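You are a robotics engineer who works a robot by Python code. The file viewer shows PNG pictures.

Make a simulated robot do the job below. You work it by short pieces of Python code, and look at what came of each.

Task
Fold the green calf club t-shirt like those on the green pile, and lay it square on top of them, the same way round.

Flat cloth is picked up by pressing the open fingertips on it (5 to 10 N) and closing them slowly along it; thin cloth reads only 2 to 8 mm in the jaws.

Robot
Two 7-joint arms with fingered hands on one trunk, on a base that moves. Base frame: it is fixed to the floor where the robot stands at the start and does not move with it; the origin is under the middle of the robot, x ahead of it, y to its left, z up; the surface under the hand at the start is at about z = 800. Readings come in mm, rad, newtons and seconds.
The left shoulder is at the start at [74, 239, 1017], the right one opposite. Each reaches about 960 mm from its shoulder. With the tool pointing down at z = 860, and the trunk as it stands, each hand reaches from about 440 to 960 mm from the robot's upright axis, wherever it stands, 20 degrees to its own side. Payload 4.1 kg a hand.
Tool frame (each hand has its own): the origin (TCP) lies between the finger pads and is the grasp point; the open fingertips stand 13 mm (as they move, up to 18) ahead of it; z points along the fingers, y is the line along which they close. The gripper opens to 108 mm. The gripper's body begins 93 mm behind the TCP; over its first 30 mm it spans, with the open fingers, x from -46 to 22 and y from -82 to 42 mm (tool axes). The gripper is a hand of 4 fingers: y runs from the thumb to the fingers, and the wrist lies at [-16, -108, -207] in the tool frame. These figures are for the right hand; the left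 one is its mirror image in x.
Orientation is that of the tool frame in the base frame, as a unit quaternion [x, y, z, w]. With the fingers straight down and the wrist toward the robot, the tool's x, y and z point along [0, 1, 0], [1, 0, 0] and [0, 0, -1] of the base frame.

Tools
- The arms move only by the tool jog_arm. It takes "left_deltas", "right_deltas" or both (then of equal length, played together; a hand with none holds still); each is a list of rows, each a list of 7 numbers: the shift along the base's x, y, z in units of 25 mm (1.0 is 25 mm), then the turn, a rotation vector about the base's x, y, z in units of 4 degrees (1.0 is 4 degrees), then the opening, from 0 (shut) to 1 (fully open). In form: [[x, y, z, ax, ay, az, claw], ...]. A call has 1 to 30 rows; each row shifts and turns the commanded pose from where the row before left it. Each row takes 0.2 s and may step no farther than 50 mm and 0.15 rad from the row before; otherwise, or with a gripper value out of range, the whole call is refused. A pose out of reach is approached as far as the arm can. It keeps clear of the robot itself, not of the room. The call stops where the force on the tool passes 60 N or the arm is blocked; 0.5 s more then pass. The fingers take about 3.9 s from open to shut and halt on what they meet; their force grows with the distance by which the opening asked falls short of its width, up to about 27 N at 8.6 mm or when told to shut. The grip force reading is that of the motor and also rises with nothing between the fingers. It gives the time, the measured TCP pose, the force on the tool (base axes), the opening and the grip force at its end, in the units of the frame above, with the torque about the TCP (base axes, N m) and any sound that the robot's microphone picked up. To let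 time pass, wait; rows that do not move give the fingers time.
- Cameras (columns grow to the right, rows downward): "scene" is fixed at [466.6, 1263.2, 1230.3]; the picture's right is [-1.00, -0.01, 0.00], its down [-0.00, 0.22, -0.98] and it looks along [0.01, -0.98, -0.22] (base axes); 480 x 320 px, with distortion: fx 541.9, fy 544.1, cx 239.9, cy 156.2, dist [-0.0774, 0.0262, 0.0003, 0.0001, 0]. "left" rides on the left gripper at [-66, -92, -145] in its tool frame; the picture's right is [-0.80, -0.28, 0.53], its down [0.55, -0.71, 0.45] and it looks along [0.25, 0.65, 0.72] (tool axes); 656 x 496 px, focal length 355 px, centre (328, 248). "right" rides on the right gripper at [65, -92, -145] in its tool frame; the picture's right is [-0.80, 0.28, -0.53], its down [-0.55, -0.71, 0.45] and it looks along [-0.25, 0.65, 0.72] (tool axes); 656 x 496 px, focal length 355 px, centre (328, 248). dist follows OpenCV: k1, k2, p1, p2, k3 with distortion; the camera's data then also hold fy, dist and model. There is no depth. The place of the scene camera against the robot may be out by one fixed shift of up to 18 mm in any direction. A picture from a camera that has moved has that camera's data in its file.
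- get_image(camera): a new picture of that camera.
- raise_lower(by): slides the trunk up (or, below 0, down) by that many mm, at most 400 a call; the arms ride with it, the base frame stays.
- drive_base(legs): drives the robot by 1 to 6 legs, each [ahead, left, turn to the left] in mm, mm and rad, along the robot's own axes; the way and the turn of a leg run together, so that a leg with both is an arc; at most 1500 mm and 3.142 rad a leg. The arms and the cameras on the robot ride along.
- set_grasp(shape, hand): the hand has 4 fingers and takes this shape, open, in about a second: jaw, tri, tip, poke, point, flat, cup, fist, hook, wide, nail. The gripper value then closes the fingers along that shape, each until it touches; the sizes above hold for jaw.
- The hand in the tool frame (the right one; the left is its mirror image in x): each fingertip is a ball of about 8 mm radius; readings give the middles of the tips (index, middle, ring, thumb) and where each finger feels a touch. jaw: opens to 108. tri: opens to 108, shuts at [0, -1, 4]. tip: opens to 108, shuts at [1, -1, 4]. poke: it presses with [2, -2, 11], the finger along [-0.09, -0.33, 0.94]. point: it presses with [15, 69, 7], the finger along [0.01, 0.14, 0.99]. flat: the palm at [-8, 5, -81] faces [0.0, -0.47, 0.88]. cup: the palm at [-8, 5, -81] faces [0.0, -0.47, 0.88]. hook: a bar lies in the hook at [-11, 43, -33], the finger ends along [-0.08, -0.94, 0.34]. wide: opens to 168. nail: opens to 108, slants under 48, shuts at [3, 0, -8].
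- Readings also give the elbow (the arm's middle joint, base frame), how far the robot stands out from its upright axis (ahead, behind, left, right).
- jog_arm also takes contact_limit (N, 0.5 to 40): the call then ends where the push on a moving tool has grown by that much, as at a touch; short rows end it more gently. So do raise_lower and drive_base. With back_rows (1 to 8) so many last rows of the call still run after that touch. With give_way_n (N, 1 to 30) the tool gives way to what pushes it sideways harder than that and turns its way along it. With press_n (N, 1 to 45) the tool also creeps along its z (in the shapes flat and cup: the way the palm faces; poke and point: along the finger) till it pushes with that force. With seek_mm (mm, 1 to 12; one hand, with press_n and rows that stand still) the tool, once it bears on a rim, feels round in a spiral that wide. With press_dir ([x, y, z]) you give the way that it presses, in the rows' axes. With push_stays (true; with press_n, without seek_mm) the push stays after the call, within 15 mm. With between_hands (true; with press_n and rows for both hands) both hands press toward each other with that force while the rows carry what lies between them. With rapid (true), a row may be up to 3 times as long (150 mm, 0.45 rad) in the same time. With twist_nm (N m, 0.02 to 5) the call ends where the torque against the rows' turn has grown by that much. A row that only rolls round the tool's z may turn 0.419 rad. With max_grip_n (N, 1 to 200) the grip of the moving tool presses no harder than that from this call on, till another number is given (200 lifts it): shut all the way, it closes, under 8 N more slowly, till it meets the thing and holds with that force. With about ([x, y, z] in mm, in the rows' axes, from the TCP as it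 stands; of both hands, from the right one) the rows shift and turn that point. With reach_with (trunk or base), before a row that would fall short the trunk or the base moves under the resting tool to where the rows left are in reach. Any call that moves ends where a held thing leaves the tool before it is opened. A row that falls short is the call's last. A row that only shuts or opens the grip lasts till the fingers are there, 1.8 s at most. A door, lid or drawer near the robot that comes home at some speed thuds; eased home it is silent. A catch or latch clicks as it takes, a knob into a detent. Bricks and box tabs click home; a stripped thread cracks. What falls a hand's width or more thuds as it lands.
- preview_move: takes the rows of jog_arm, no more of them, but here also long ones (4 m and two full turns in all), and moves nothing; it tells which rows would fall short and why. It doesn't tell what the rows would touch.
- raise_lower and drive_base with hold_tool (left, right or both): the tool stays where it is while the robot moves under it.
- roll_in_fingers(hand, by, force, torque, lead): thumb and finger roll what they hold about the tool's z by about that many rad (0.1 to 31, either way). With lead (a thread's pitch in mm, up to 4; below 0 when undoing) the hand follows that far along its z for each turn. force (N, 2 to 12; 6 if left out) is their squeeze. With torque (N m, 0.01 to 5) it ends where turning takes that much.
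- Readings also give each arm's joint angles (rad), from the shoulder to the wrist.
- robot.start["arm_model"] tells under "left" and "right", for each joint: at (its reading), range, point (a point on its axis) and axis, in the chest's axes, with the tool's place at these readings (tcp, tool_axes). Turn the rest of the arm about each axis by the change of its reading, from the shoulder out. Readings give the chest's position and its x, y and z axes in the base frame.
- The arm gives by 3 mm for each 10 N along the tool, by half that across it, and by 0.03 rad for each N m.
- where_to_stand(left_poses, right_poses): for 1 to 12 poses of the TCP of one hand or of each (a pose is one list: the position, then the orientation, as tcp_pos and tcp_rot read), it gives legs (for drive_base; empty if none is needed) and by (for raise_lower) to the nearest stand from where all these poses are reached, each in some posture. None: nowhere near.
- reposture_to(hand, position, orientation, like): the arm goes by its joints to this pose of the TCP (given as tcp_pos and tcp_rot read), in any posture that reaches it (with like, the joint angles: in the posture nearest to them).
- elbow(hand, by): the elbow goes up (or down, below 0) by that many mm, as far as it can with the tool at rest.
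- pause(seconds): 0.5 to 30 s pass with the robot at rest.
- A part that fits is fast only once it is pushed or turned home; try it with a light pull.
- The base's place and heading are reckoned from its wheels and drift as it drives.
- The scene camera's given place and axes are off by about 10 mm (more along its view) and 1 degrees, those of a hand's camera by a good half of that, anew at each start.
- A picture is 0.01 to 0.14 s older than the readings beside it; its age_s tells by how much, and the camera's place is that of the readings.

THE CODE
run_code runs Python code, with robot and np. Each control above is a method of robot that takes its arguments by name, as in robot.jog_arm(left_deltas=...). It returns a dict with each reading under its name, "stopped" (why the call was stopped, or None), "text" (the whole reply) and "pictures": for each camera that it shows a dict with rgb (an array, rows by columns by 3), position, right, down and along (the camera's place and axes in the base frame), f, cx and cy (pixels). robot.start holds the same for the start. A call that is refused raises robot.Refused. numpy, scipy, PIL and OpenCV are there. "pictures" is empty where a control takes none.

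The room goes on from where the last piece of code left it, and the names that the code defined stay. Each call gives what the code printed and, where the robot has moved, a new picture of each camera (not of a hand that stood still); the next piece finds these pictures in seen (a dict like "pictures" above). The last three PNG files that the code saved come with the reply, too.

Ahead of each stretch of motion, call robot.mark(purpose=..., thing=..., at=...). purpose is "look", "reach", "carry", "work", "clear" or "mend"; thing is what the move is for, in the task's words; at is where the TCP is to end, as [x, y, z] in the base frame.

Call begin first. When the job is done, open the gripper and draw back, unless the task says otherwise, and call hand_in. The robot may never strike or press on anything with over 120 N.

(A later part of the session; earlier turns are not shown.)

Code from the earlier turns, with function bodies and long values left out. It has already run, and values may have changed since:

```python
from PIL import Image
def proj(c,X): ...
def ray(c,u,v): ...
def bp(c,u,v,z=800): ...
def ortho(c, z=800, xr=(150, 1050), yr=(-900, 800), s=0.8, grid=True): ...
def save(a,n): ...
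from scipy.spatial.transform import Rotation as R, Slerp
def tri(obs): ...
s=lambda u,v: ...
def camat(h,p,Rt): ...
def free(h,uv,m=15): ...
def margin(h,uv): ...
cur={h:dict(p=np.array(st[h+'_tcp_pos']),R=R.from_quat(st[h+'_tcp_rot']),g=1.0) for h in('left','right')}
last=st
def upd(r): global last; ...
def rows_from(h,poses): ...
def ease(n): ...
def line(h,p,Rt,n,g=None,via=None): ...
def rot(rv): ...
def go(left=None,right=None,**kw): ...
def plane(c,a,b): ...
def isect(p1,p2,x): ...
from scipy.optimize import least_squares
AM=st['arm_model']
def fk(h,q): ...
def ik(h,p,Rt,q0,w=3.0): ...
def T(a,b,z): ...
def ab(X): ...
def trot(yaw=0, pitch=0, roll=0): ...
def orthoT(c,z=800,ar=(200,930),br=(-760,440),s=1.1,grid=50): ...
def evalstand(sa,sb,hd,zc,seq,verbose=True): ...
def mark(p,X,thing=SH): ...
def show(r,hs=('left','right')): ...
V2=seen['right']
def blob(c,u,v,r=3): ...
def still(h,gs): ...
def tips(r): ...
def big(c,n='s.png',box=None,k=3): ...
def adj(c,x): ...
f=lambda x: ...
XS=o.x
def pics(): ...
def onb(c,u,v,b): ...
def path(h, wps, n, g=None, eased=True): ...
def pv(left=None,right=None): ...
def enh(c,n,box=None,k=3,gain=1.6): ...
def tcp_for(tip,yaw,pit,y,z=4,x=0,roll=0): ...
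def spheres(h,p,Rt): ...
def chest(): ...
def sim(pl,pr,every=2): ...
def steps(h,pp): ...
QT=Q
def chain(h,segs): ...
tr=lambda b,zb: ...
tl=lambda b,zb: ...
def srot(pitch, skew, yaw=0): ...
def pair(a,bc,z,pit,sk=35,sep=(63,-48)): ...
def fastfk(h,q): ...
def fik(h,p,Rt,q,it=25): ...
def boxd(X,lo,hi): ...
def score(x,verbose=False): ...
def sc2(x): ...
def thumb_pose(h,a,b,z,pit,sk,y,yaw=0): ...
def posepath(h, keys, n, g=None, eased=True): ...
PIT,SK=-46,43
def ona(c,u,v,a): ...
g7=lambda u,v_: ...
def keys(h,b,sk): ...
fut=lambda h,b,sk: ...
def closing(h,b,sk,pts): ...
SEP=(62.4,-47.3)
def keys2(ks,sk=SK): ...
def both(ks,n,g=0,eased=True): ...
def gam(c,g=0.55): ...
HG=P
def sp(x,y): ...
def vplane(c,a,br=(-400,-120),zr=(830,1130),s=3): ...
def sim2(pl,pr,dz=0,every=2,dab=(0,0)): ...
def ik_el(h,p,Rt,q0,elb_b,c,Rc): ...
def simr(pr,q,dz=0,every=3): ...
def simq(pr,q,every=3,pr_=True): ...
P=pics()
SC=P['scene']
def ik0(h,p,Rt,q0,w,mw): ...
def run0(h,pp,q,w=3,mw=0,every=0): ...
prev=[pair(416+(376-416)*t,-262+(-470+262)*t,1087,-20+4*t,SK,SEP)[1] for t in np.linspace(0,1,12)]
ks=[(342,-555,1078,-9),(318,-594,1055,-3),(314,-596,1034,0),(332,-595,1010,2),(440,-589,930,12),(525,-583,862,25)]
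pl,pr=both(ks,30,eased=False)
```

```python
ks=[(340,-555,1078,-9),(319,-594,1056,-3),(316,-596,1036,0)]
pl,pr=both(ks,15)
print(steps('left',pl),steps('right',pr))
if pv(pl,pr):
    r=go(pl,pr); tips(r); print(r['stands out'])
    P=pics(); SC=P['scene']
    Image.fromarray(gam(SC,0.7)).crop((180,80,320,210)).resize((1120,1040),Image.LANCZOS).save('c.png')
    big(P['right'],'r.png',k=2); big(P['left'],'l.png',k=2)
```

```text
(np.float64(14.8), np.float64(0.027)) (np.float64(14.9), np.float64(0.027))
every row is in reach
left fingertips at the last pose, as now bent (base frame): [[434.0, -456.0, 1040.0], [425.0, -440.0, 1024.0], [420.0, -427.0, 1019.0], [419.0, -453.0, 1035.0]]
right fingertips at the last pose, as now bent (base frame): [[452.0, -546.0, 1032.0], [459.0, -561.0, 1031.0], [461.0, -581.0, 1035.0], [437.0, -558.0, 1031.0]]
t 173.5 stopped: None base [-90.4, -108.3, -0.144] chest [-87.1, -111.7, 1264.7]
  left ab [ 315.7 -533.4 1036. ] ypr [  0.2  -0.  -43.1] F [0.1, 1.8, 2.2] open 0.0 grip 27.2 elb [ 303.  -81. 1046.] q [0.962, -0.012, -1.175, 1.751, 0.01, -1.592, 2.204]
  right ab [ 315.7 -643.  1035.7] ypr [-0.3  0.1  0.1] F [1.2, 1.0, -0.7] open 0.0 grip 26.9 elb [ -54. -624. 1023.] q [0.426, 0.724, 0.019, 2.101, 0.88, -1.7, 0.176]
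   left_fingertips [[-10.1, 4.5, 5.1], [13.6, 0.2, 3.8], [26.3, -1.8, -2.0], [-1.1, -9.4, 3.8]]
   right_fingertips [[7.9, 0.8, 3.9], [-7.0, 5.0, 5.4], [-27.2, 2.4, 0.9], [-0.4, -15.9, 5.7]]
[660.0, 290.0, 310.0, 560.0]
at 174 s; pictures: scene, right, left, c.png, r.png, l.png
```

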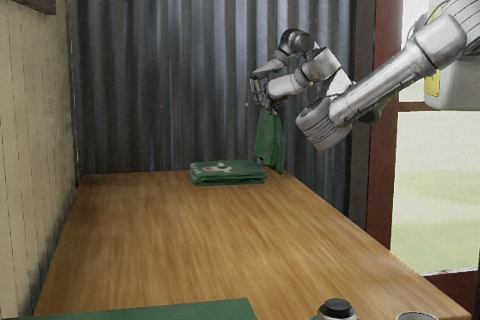

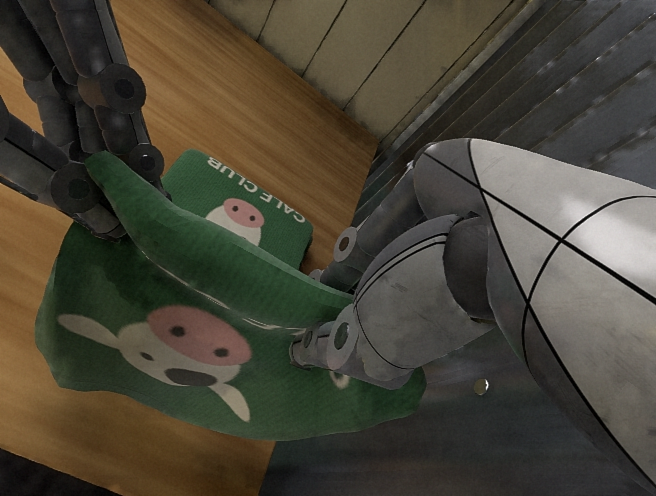

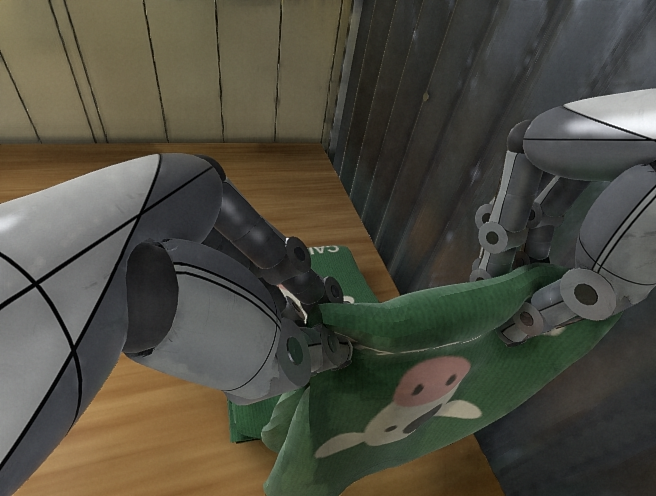

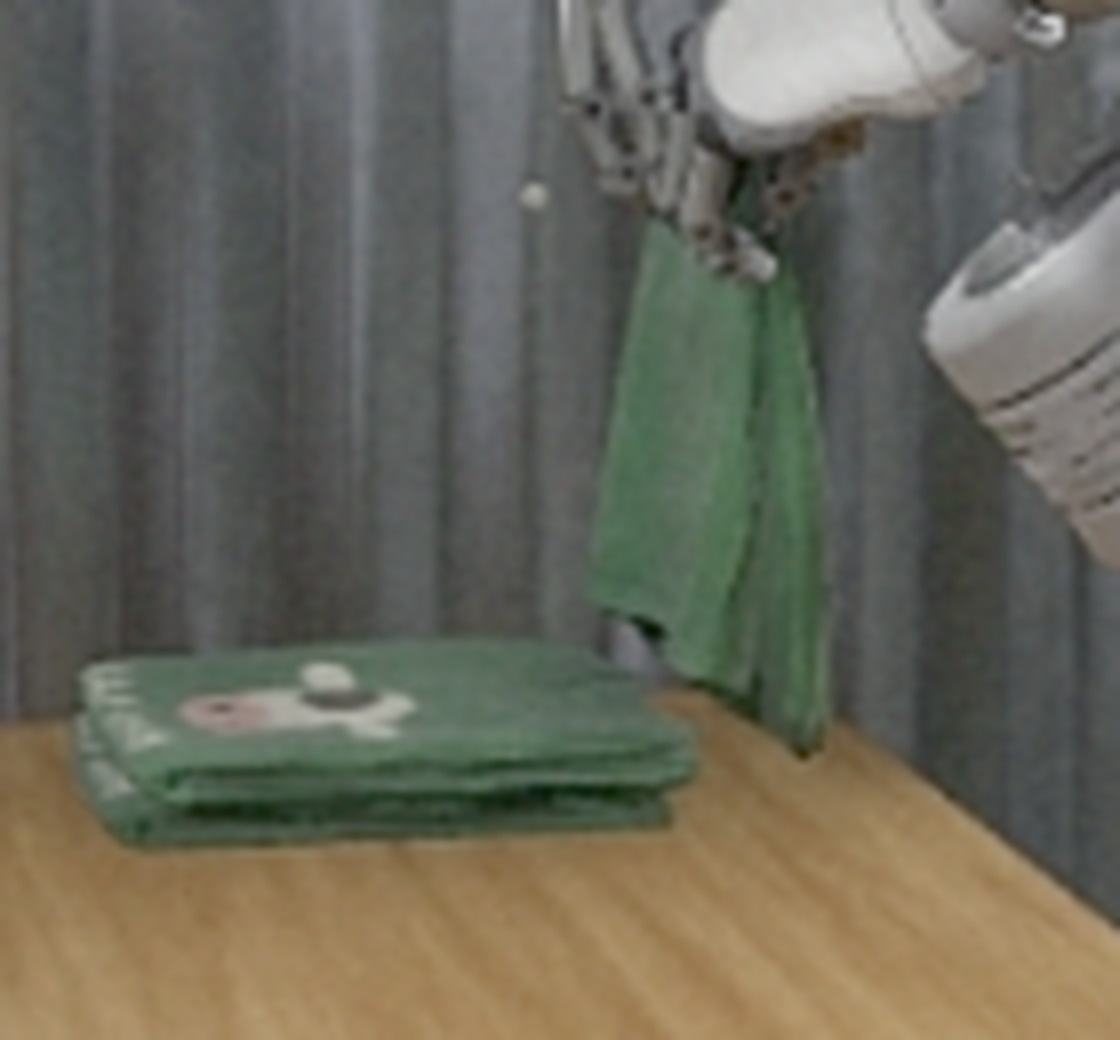

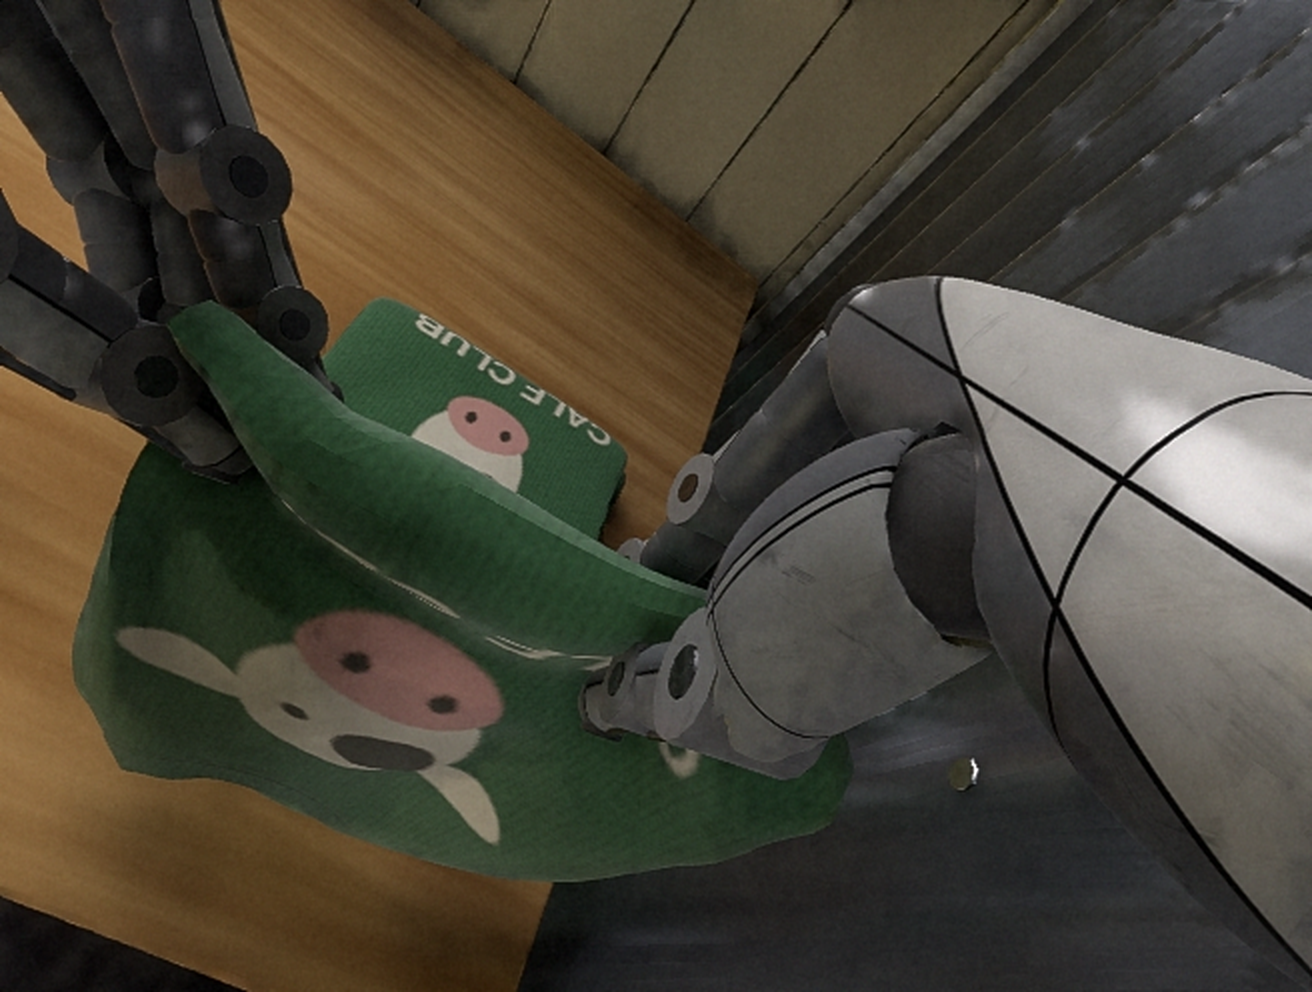

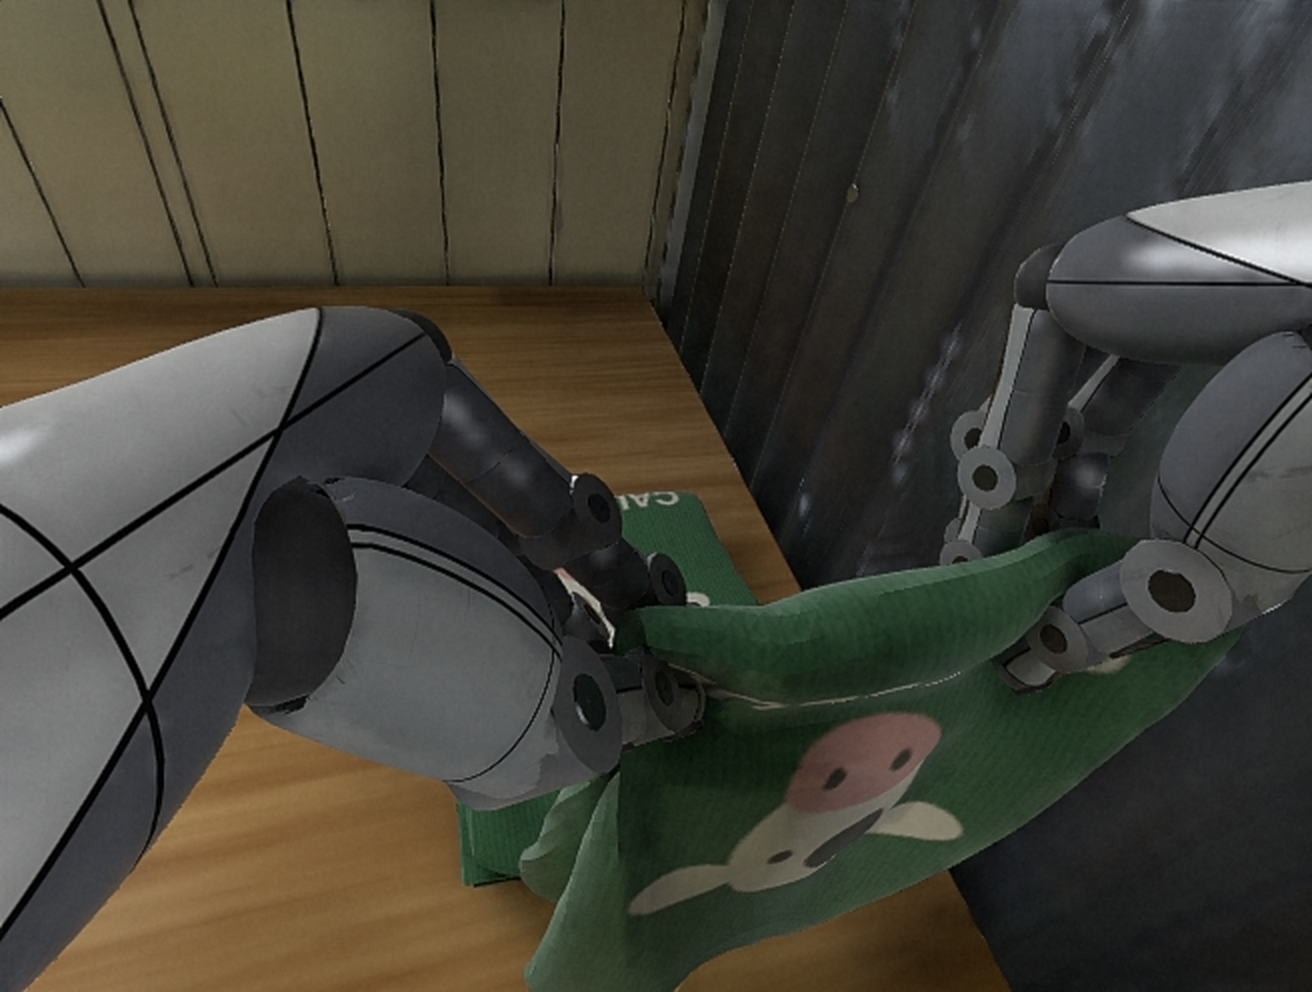

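```python
def sp8(x,y,o=(180,80)): return o[0]+x/8,o[1]+y/8
for n,px,b in[('collar tip L',(808,757),-545),('hem R',(590,598),-680),('hem mid',(665,635),-600),('hem L',(685,675),-530),('hem L',(740,695),-510),('pinch',(750,230),-533),('pile neck L',(697,765),-540),('pile low L',(670,825),-483),('pile top L corner',(680,735),-490)]:
    print(n,onb(SC,*sp8(*px),b).round())
Image.fromarray(np.hstack([orthoT(c_,828,(250,600),(-730,-440),2.0) for c_ in (V2,P['left'],P['right'])])).save('b.png')
for n,l,r_ in[('nos1',(835,778),(355,662)),('nos2',(901,759),(443,705)),('eye',(780,858),(294,711))]:
    o=tri([(P['left'],l[0]/2,l[1]/2),(P['right'],r_[0]/2,r_[1]/2)]); print(n,ab(o[0]).round(),o[1])
# pile nostrils: right camera now with the early views
for n,px in[('n1',(471,417)),('n2',(506,436))]:
    o=tri([(P['right'],px[0]/2,px[1]/2),(QT['left'],*({'n1':(526/2,280/2),'n2':(523/2,271/2)}[n])),(V2,*({'n1':(420/2,675/2),'n2':(441/2,684/2)}[n]))]); print(n,ab(o[0]).round(1),o[1], ab(bp(P['right'],px[0]/2,px[1]/2,830)).round())
```

```text
collar tip L [ 266. -545.  813.]
hem R [ 327. -680.  855.]
hem mid [ 313. -600.  855.]
hem L [ 323. -530.  853.]
hem L [ 305. -510.  848.]
pinch [ 298. -533. 1031.]
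pile neck L [ 314. -540.  813.]
pile low L [ 340. -483.  804.]
pile top L corner [ 335. -490.  838.]
nos1 [ 285. -584. 1001.] [np.float64(1.3), np.float64(1.3)]
nos2 [ 287. -609.  999.] [np.float64(1.4), np.float64(1.4)]
eye [ 281. -579.  955.] [np.float64(1.7), np.float64(1.7)]
n1 [ 510.4 -571.7  828.8] [np.float64(2.0), np.float64(7.5), np.float64(8.0)] [ 508. -570.  830.]
n2 [ 512.9 -595.8  828.7] [np.float64(2.0), np.float64(6.5), np.float64(7.3)] [ 511. -594.  830.]
at 174 s; pictures: b.png
```

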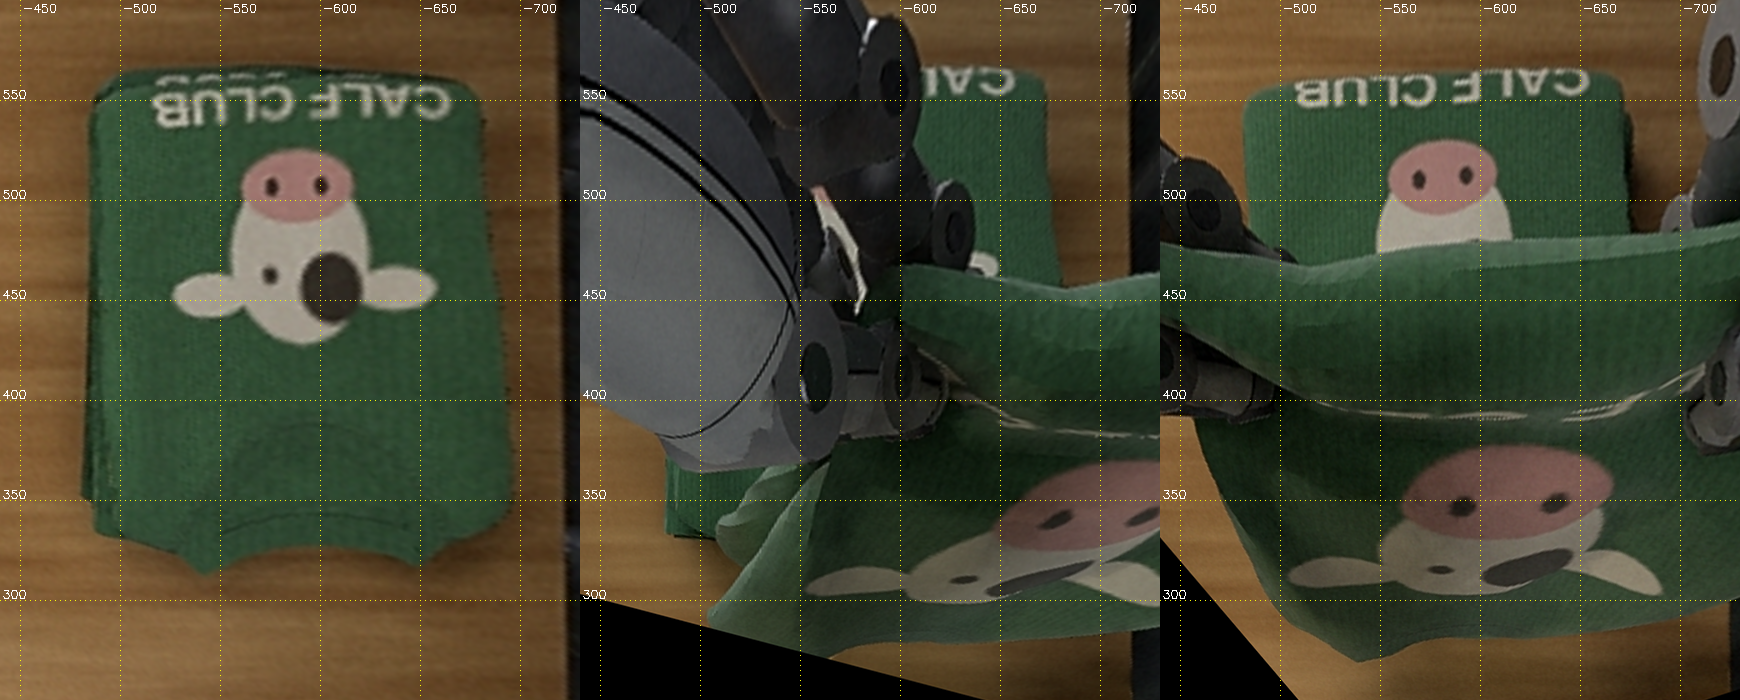

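```python
def keys3(ks):
    L=[];Rr_=[]
    for a,bc,z,pit,yw in ks:
        t=np.tan(np.radians(yw))
        L.append((T(a-SEP[0]*t,bc+SEP[0],z),srot(pit,SK,yw*0.6))); Rr_.append((T(a-SEP[1]*t,bc+SEP[1],z),srot(pit,0,yw*0.6)))
    return L,Rr_
def both3(ks,n,g=0,eased=True):
    L,Rr_=keys3(ks); return posepath('left',L,n,g,eased),posepath('right',Rr_,n,g,eased)
ks=[(346,-588,1015,3,2),(390,-585,983,8,3),(440,-583,944,14,3.5),(490,-580,899,21,3.5),(512,-579,876,24,3.5)]
pl,pr=both3(ks,28)
print(steps('left',pl),steps('right',pr)); sim(pl,pr,7); run0('right',pr,np.array(last['right_joint angles']),3,0,7)
if pv(pl,pr):
    r=go(pl,pr); tips(r)
    P=pics(); SC=P['scene']
    Image.fromarray(gam(SC,0.7)).crop((160,90,300,210)).resize((1120,960),Image.LANCZOS).save('c.png')
    big(P['right'],'r.png',k=2); big(P['left'],'l.png',k=2)
```

```text
(np.float64(11.2), np.float64(0.02)) (np.float64(11.5), np.float64(0.02))
0 l [ 320. -532. 1033.] e0 m0.40 el[ 304.  -81. 1045.] r [ 320. -642. 1033.] e0 m0.37 el[ -61. -641. 1036.] gap 40 (np.int64(8), np.int64(8))
7 l [ 364. -524. 1000.] e0 m0.45 el[ 309.  -58. 1035.] r [ 367. -634. 1002.] e0 m0.59 el[ -45. -681. 1107.] gap 40 (np.int64(8), np.int64(8))
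14 l [ 424. -521.  954.] e0 m0.49 el[ 317.  -43. 1033.] r [ 429. -631.  955.] e0 m0.71 el[  28. -670. 1137.] gap 40 (np.int64(8), np.int64(8))
21 l [ 479. -518.  906.] e0 m0.50 el[ 324.  -42. 1041.] r [ 485. -628.  907.] e0 m0.76 el[ 112. -626. 1154.] gap 40 (np.int64(8), np.int64(8))
27 l [ 508. -517.  876.] e0 m0.50 el[ 329.  -51. 1052.] r [ 515. -626.  876.] e0 m0.80 el[ 168. -573. 1161.] gap 40 (np.int64(8), np.int64(8))
0 [ 320. -642. 1033.] e0 [ 0.44  0.72 -0.    2.08  0.87 -1.7   0.17] [ -48. -626. 1021.]
7 [ 367. -634. 1002.] e0 [ 0.54  0.67 -0.13  1.9   0.82 -1.67  0.14] [  -6. -617. 1029.]
14 [ 429. -631.  955.] e0 [ 0.7   0.59 -0.29  1.58  0.77 -1.61  0.08] [  57. -599. 1047.]
21 [ 485. -628.  907.] e0 [ 0.88  0.49 -0.42  1.15  0.76 -1.52 -0.01] [ 126. -566. 1080.]
27 [ 515. -626.  876.] e0 [ 1.04  0.39 -0.5   0.76  0.79 -1.4  -0.12] [ 178. -531. 1116.]
every row is in reach
left fingertips at the last pose, as now bent (base frame): [[619.0, -396.0, 878.0], [604.0, -381.0, 866.0], [596.0, -370.0, 862.0], [603.0, -393.0, 879.0]]
right fingertips at the last pose, as now bent (base frame): [[639.0, -486.0, 872.0], [647.0, -500.0, 870.0], [651.0, -520.0, 875.0], [626.0, -498.0, 878.0]]
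t 181.2 stopped: None base [-90.4, -108.3, -0.142] chest [-85.3, -110.5, 1264.3]
  left ab [ 508.1 -514.6  876.4] ypr [  2.2  23.8 -43.2] F [-0.4, 1.2, 0.8] open 0.0 grip 26.7 elb [ 325.  -44. 1045.] q [0.932, 0.093, -0.977, 1.169, 0.496, -0.976, 1.967]
  right ab [ 515.5 -625.9  876.7] ypr [ 2.1 23.8 -0.2] F [-1.2, 0.4, -1.9] open 0.0 grip 26.8 elb [ 170. -533. 1111.] q [1.012, 0.407, -0.492, 0.822, 0.78, -1.419, -0.096]
   left_fingertips [[-10.1, 4.5, 5.1], [14.4, -0.6, 3.1], [26.3, -1.8, -2.0], [-1.1, -9.4, 3.8]]
   right_fingertips [[7.9, 0.8, 3.9], [-7.4, 4.4, 5.5], [-27.2, 2.4, 0.9], [-0.4, -15.9, 5.7]]
at 182 s; pictures: scene, right, left, c.png, r.png, l.png
```

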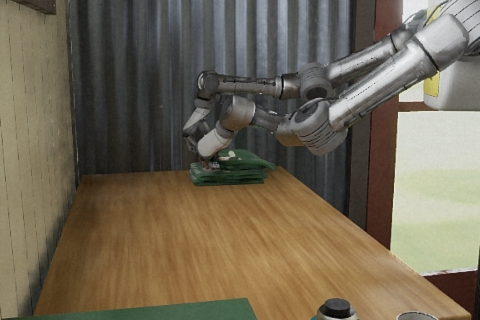

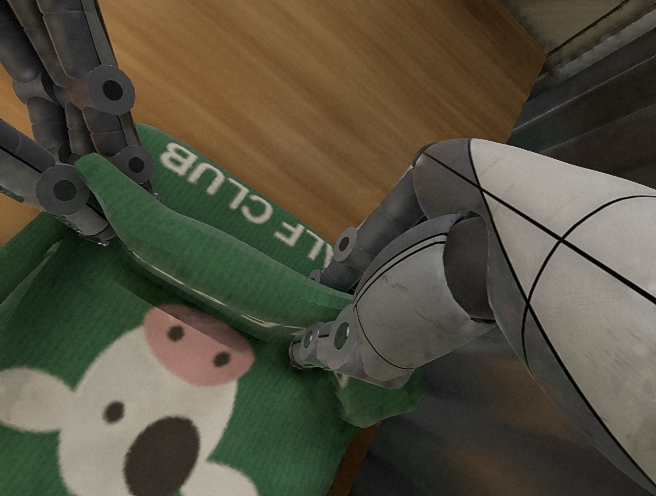

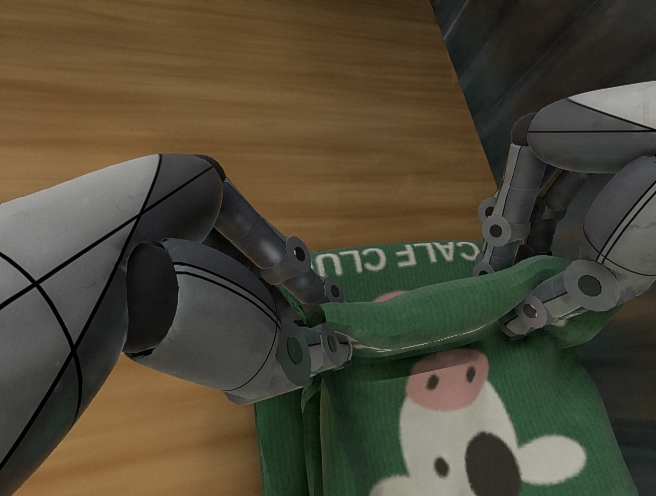

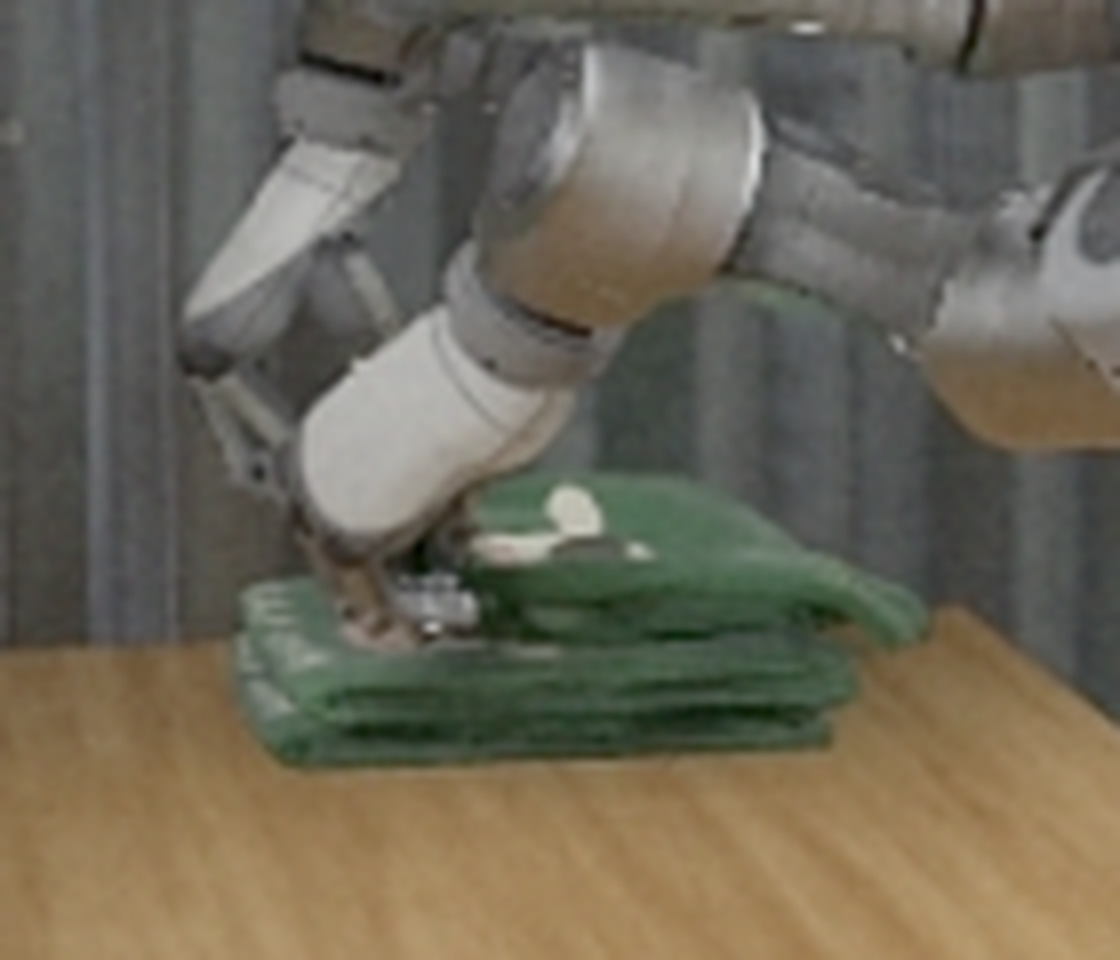

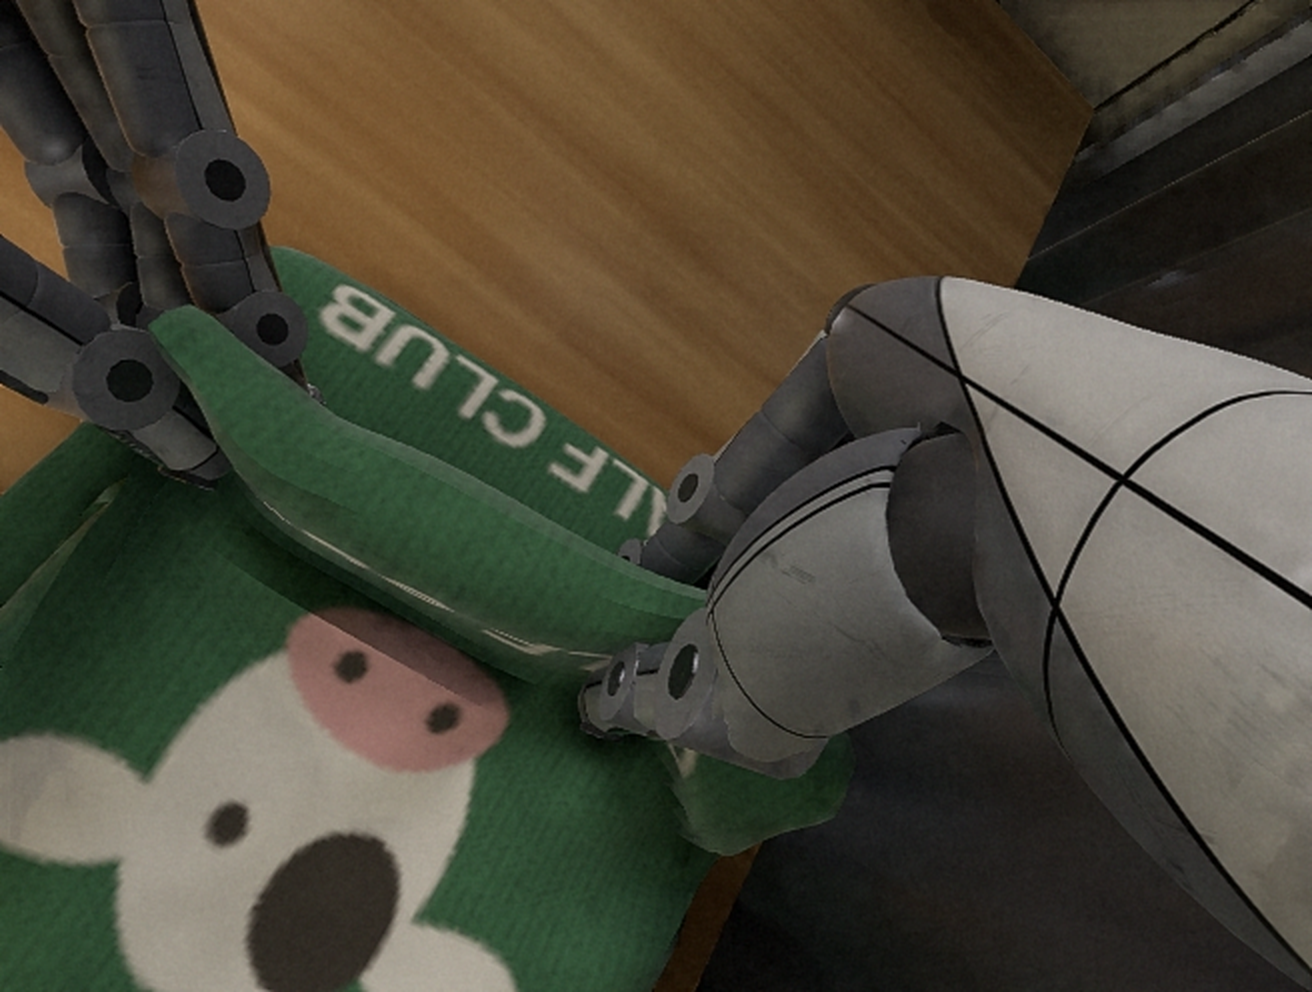

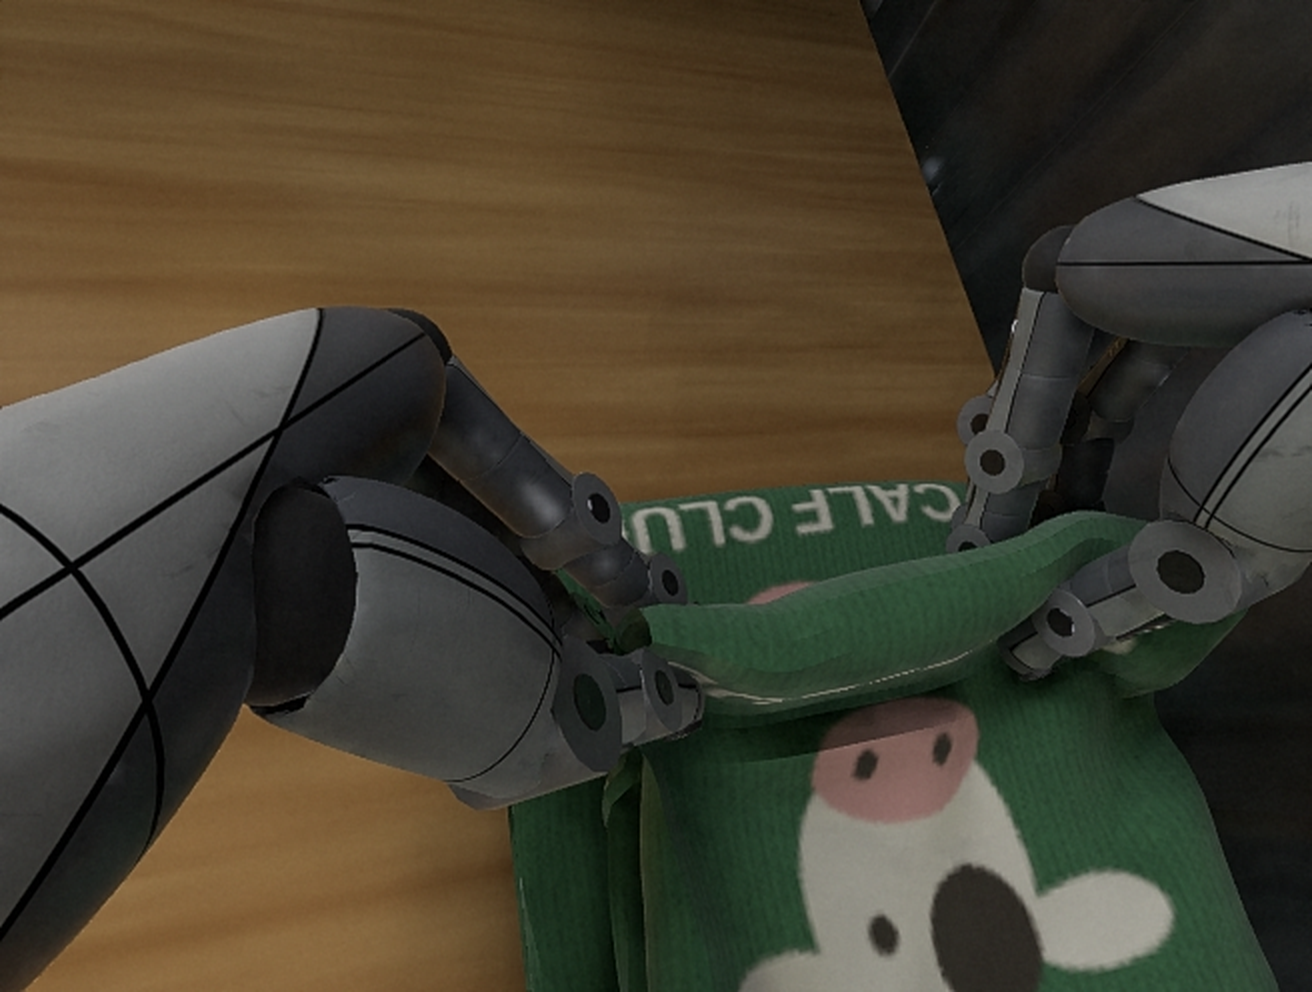

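```python
for n,l,r_ in[('nos1',(865,764),(350,666)),('nos2',(942,747),(443,718)),('eye',(884,934),(227,824)),('earR root',(1037,895),(413,920)),('pile F',(795,528),(550,473)),('pile C',(772,520),(535,432))]:
    o=tri([(P['left'],l[0]/2,l[1]/2),(P['right'],r_[0]/2,r_[1]/2)]); print(n,ab(o[0]).round(),o[1])
o_=(160,90)
for n,px,b in[('collar tip L',(925,635),-540),('shoulder L',(885,642),-500),('pile neck L',(857,685),-540),('pile low L',(830,745),-483),('hem L?',(790,610),-495),('top R edge',(650,472),-670),('ear',(572,485),-645),('left edge mid',(600,575),-500),('left low edge',(600,640),-495)]:
    print(n,onb(SC,*sp8(*px,o_),b).round())
Image.fromarray(np.hstack([orthoT(dict(c_,rgb=gam(c_,0.7)),z_,(380,600),(-730,-440),2.6) for c_,z_ in ((P['left'],830),(P['right'],830))])).save('a.png')
Image.fromarray(np.hstack([orthoT(dict(c_,rgb=gam(c_,0.7)),z_,(380,600),(-730,-440),2.6) for c_,z_ in ((P['left'],858),(P['right'],858))])).save('b.png')
```

```text
nos1 [ 471. -569.  874.] [np.float64(1.1), np.float64(1.1)]
nos2 [ 472. -592.  875.] [np.float64(1.2), np.float64(1.2)]
eye [ 431. -568.  865.] [np.float64(1.4), np.float64(1.4)]
earR root [ 431. -613.  868.] [np.float64(1.7), np.float64(1.7)]
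pile F [ 545. -584.  838.] [np.float64(0.8), np.float64(0.8)]
pile C [ 549. -573.  844.] [np.float64(1.2), np.float64(1.2)]
collar tip L [ 286. -540.  833.]
shoulder L [ 314. -500.  840.]
pile neck L [ 314. -540.  813.]
pile low L [ 340. -483.  804.]
hem L? [ 354. -495.  856.]
top R edge [ 374. -670.  879.]
ear [ 412. -645.  879.]
left edge mid [ 429. -500.  872.]
left low edge [ 430. -495.  847.]
at 182 s; pictures: a.png, b.png
```

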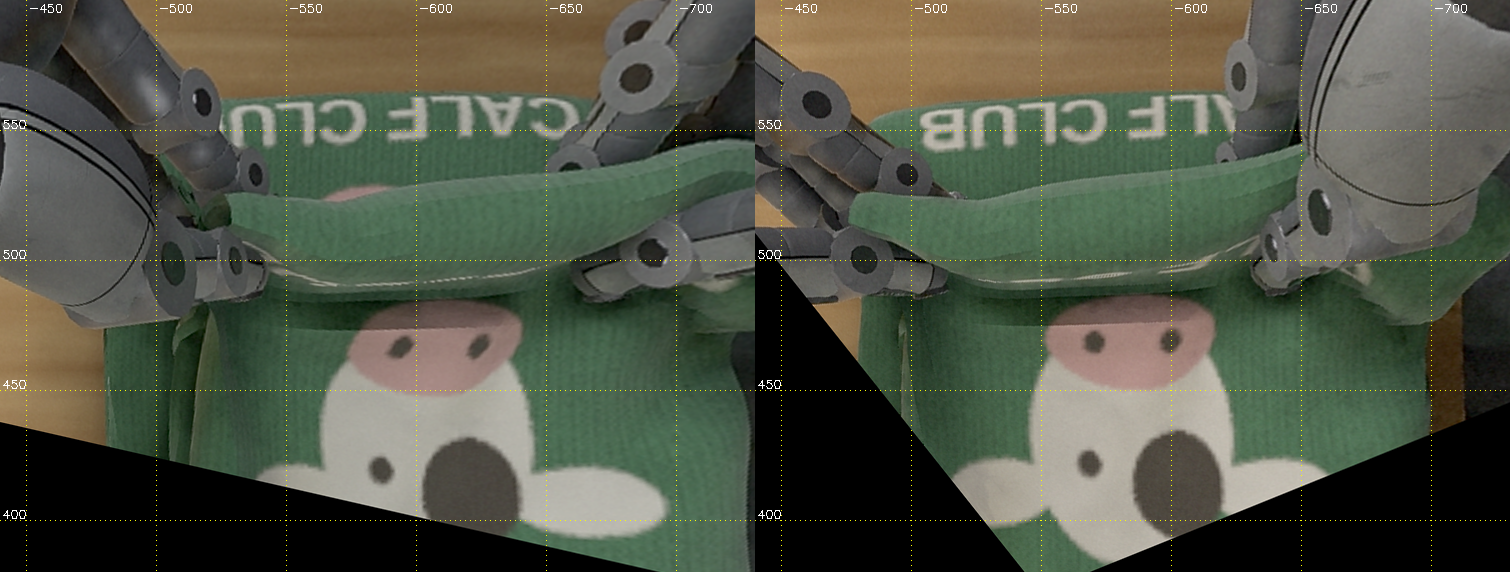

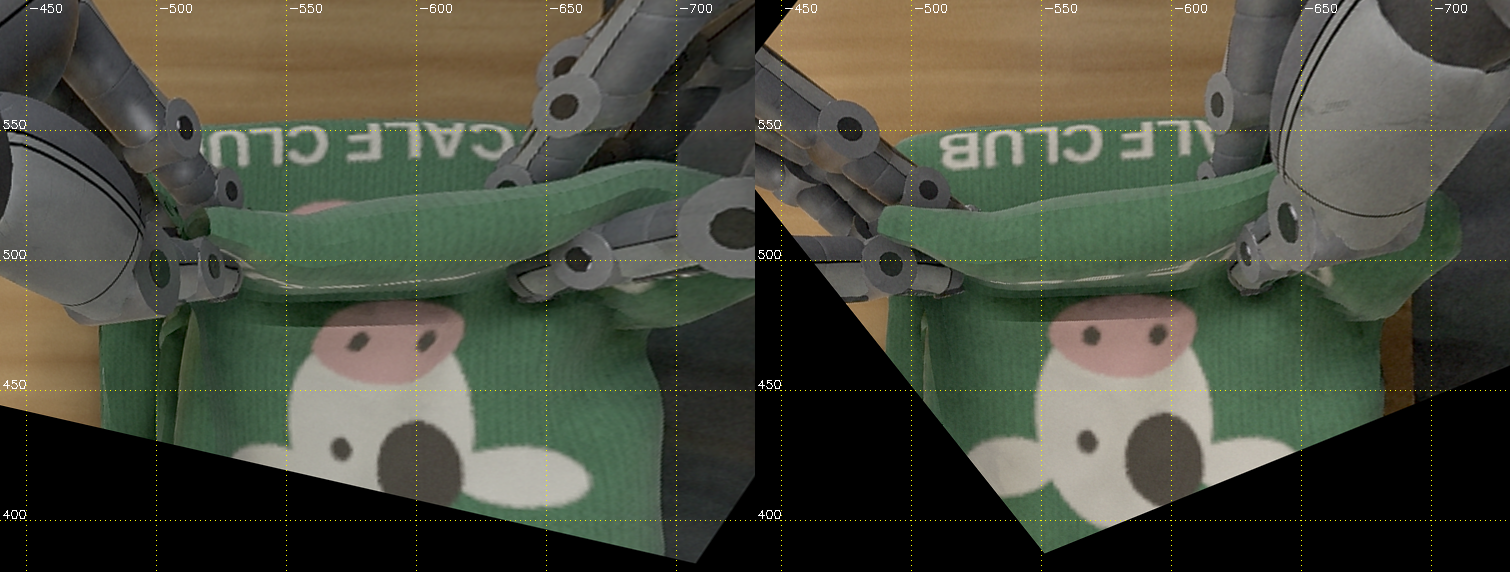

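```python
def thumb_now(h): return cur[h]['p']+cur[h]['R'].apply(last[h+'_fingertips'][3])
for h in cur: print(h,ab(thumb_now(h)).round(1))
ks=[(528,-576,872,21,3.5),(539,-573,867,18,3.5)]
pl,pr=both3(ks,8)
def rel(h,p0,R0_,sk,n=10,gend=0.5,pe=5):
    x0=(-1 if h=='left' else 1)
    t0=p0+R0_.apply([x0,-8,2.5]); out=[]
    for t in np.linspace(0,1,n+1)[1:]:
        g=gend*t; p_,Rt=thumb_pose(h,*ab(t0),18+(pe-18)*t,sk,8+53*g,2.1); out.append((p_,Rt,g))
    return out
ql=rel('left',pl[-1][0],pl[-1][1],SK); qr=rel('right',pr[-1][0],pr[-1][1],0)
print(ab(ql[-1][0]).round(),ab(qr[-1][0]).round(),steps('left',pl+ql),steps('right',pr+qr))
run0('right',pr+qr,np.array(last['right_joint angles']),3,0,3); run0('left',pl+ql,np.array(last['left_joint angles']),3,0,6)
if pv(pl+ql,pr+qr):
    r=go(pl,pr); tips(r)
    P=pics(); SC=P['scene']
    Image.fromarray(gam(SC,0.7)).crop((160,90,300,210)).resize((1120,960),Image.LANCZOS).save('c.png')
    Image.fromarray(np.hstack([orthoT(dict(c_,rgb=gam(c_,0.7)),z_,(400,620),(-730,-440),2.6) for c_,z_ in ((P['left'],862),(P['right'],862))])).save('b.png')
```

```text
left [ 498.8 -518.3  878.3]
right [ 498.7 -626.9  877.9]
[ 562. -513.  869.] [ 568. -615.  867.] (np.float64(4.5), np.float64(0.023)) (np.float64(4.5), np.float64(0.023))
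0 [ 518. -626.  876.] e0 [ 1.03  0.39 -0.5   0.78  0.78 -1.39 -0.11] [ 177. -531. 1114.]
3 [ 530. -624.  872.] e0 [ 1.04  0.38 -0.5   0.74  0.79 -1.34 -0.12] [ 182. -527. 1116.]
6 [ 540. -621.  868.] e0 [ 1.03  0.37 -0.49  0.73  0.79 -1.29 -0.13] [ 181. -525. 1113.]
9 [ 547. -619.  866.] e0 [ 1.    0.38 -0.48  0.78  0.77 -1.25 -0.11] [ 174. -528. 1104.]
12 [ 555. -618.  865.] e0 [ 0.97  0.39 -0.46  0.84  0.76 -1.2  -0.1 ] [ 165. -531. 1093.]
15 [ 563. -616.  866.] e0 [ 0.94  0.39 -0.45  0.89  0.75 -1.15 -0.09] [ 157. -534. 1083.]
17 [ 568. -615.  867.] e0 [ 0.92  0.39 -0.44  0.92  0.74 -1.11 -0.09] [ 152. -535. 1077.]
0 [ 511. -515.  876.] e0 [ 0.94  0.09 -0.98  1.14  0.5  -0.96  1.96] [ 327.  -49. 1046.]
6 [ 533. -511.  868.] e0 [ 0.94  0.09 -1.    1.08  0.44 -0.89  1.95] [ 328.  -51. 1048.]
12 [ 549. -512.  867.] e0 [ 0.94  0.08 -1.03  1.03  0.3  -0.83  1.98] [ 324.  -53. 1045.]
17 [ 562. -513.  869.] e0 [ 0.94  0.07 -1.05  0.99  0.16 -0.78  2.03] [ 321.  -56. 1043.]
every row is in reach
left fingertips at the last pose, as now bent (base frame): [[671.0, -382.0, 873.0], [660.0, -366.0, 858.0], [654.0, -355.0, 853.0], [655.0, -379.0, 869.0]]
right fingertips at the last pose, as now bent (base frame): [[689.0, -463.0, 862.0], [696.0, -477.0, 861.0], [700.0, -497.0, 865.0], [675.0, -476.0, 863.0]]
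t 184.7 stopped: None base [-90.4, -108.3, -0.144] chest [-85.8, -110.5, 1264.1]
  left ab [ 534.2 -510.6  867.7] ypr [  2.1  18.1 -42.9] F [-0.8, -0.4, 0.9] open 0.0 grip 26.6 elb [ 328.  -46. 1049.] q [0.946, 0.096, -1.018, 1.094, 0.429, -0.892, 1.965]
  right ab [ 541.4 -620.3  867.5] ypr [ 2.2 18.2  0.1] F [-1.0, 0.3, 1.3] open 0.0 grip 26.6 elb [ 176. -524. 1111.] q [1.021, 0.38, -0.483, 0.766, 0.782, -1.292, -0.117]
   left_fingertips [[-10.1, 4.5, 5.1], [14.4, -0.6, 3.1], [26.3, -1.8, -2.0], [-1.1, -9.4, 3.8]]
   right_fingertips [[7.9, 0.8, 3.9], [-7.5, 3.9, 5.2], [-27.2, 2.4, 0.9], [-0.4, -15.9, 5.7]]
at 185 s; pictures: scene, right, left, c.png, b.png
```

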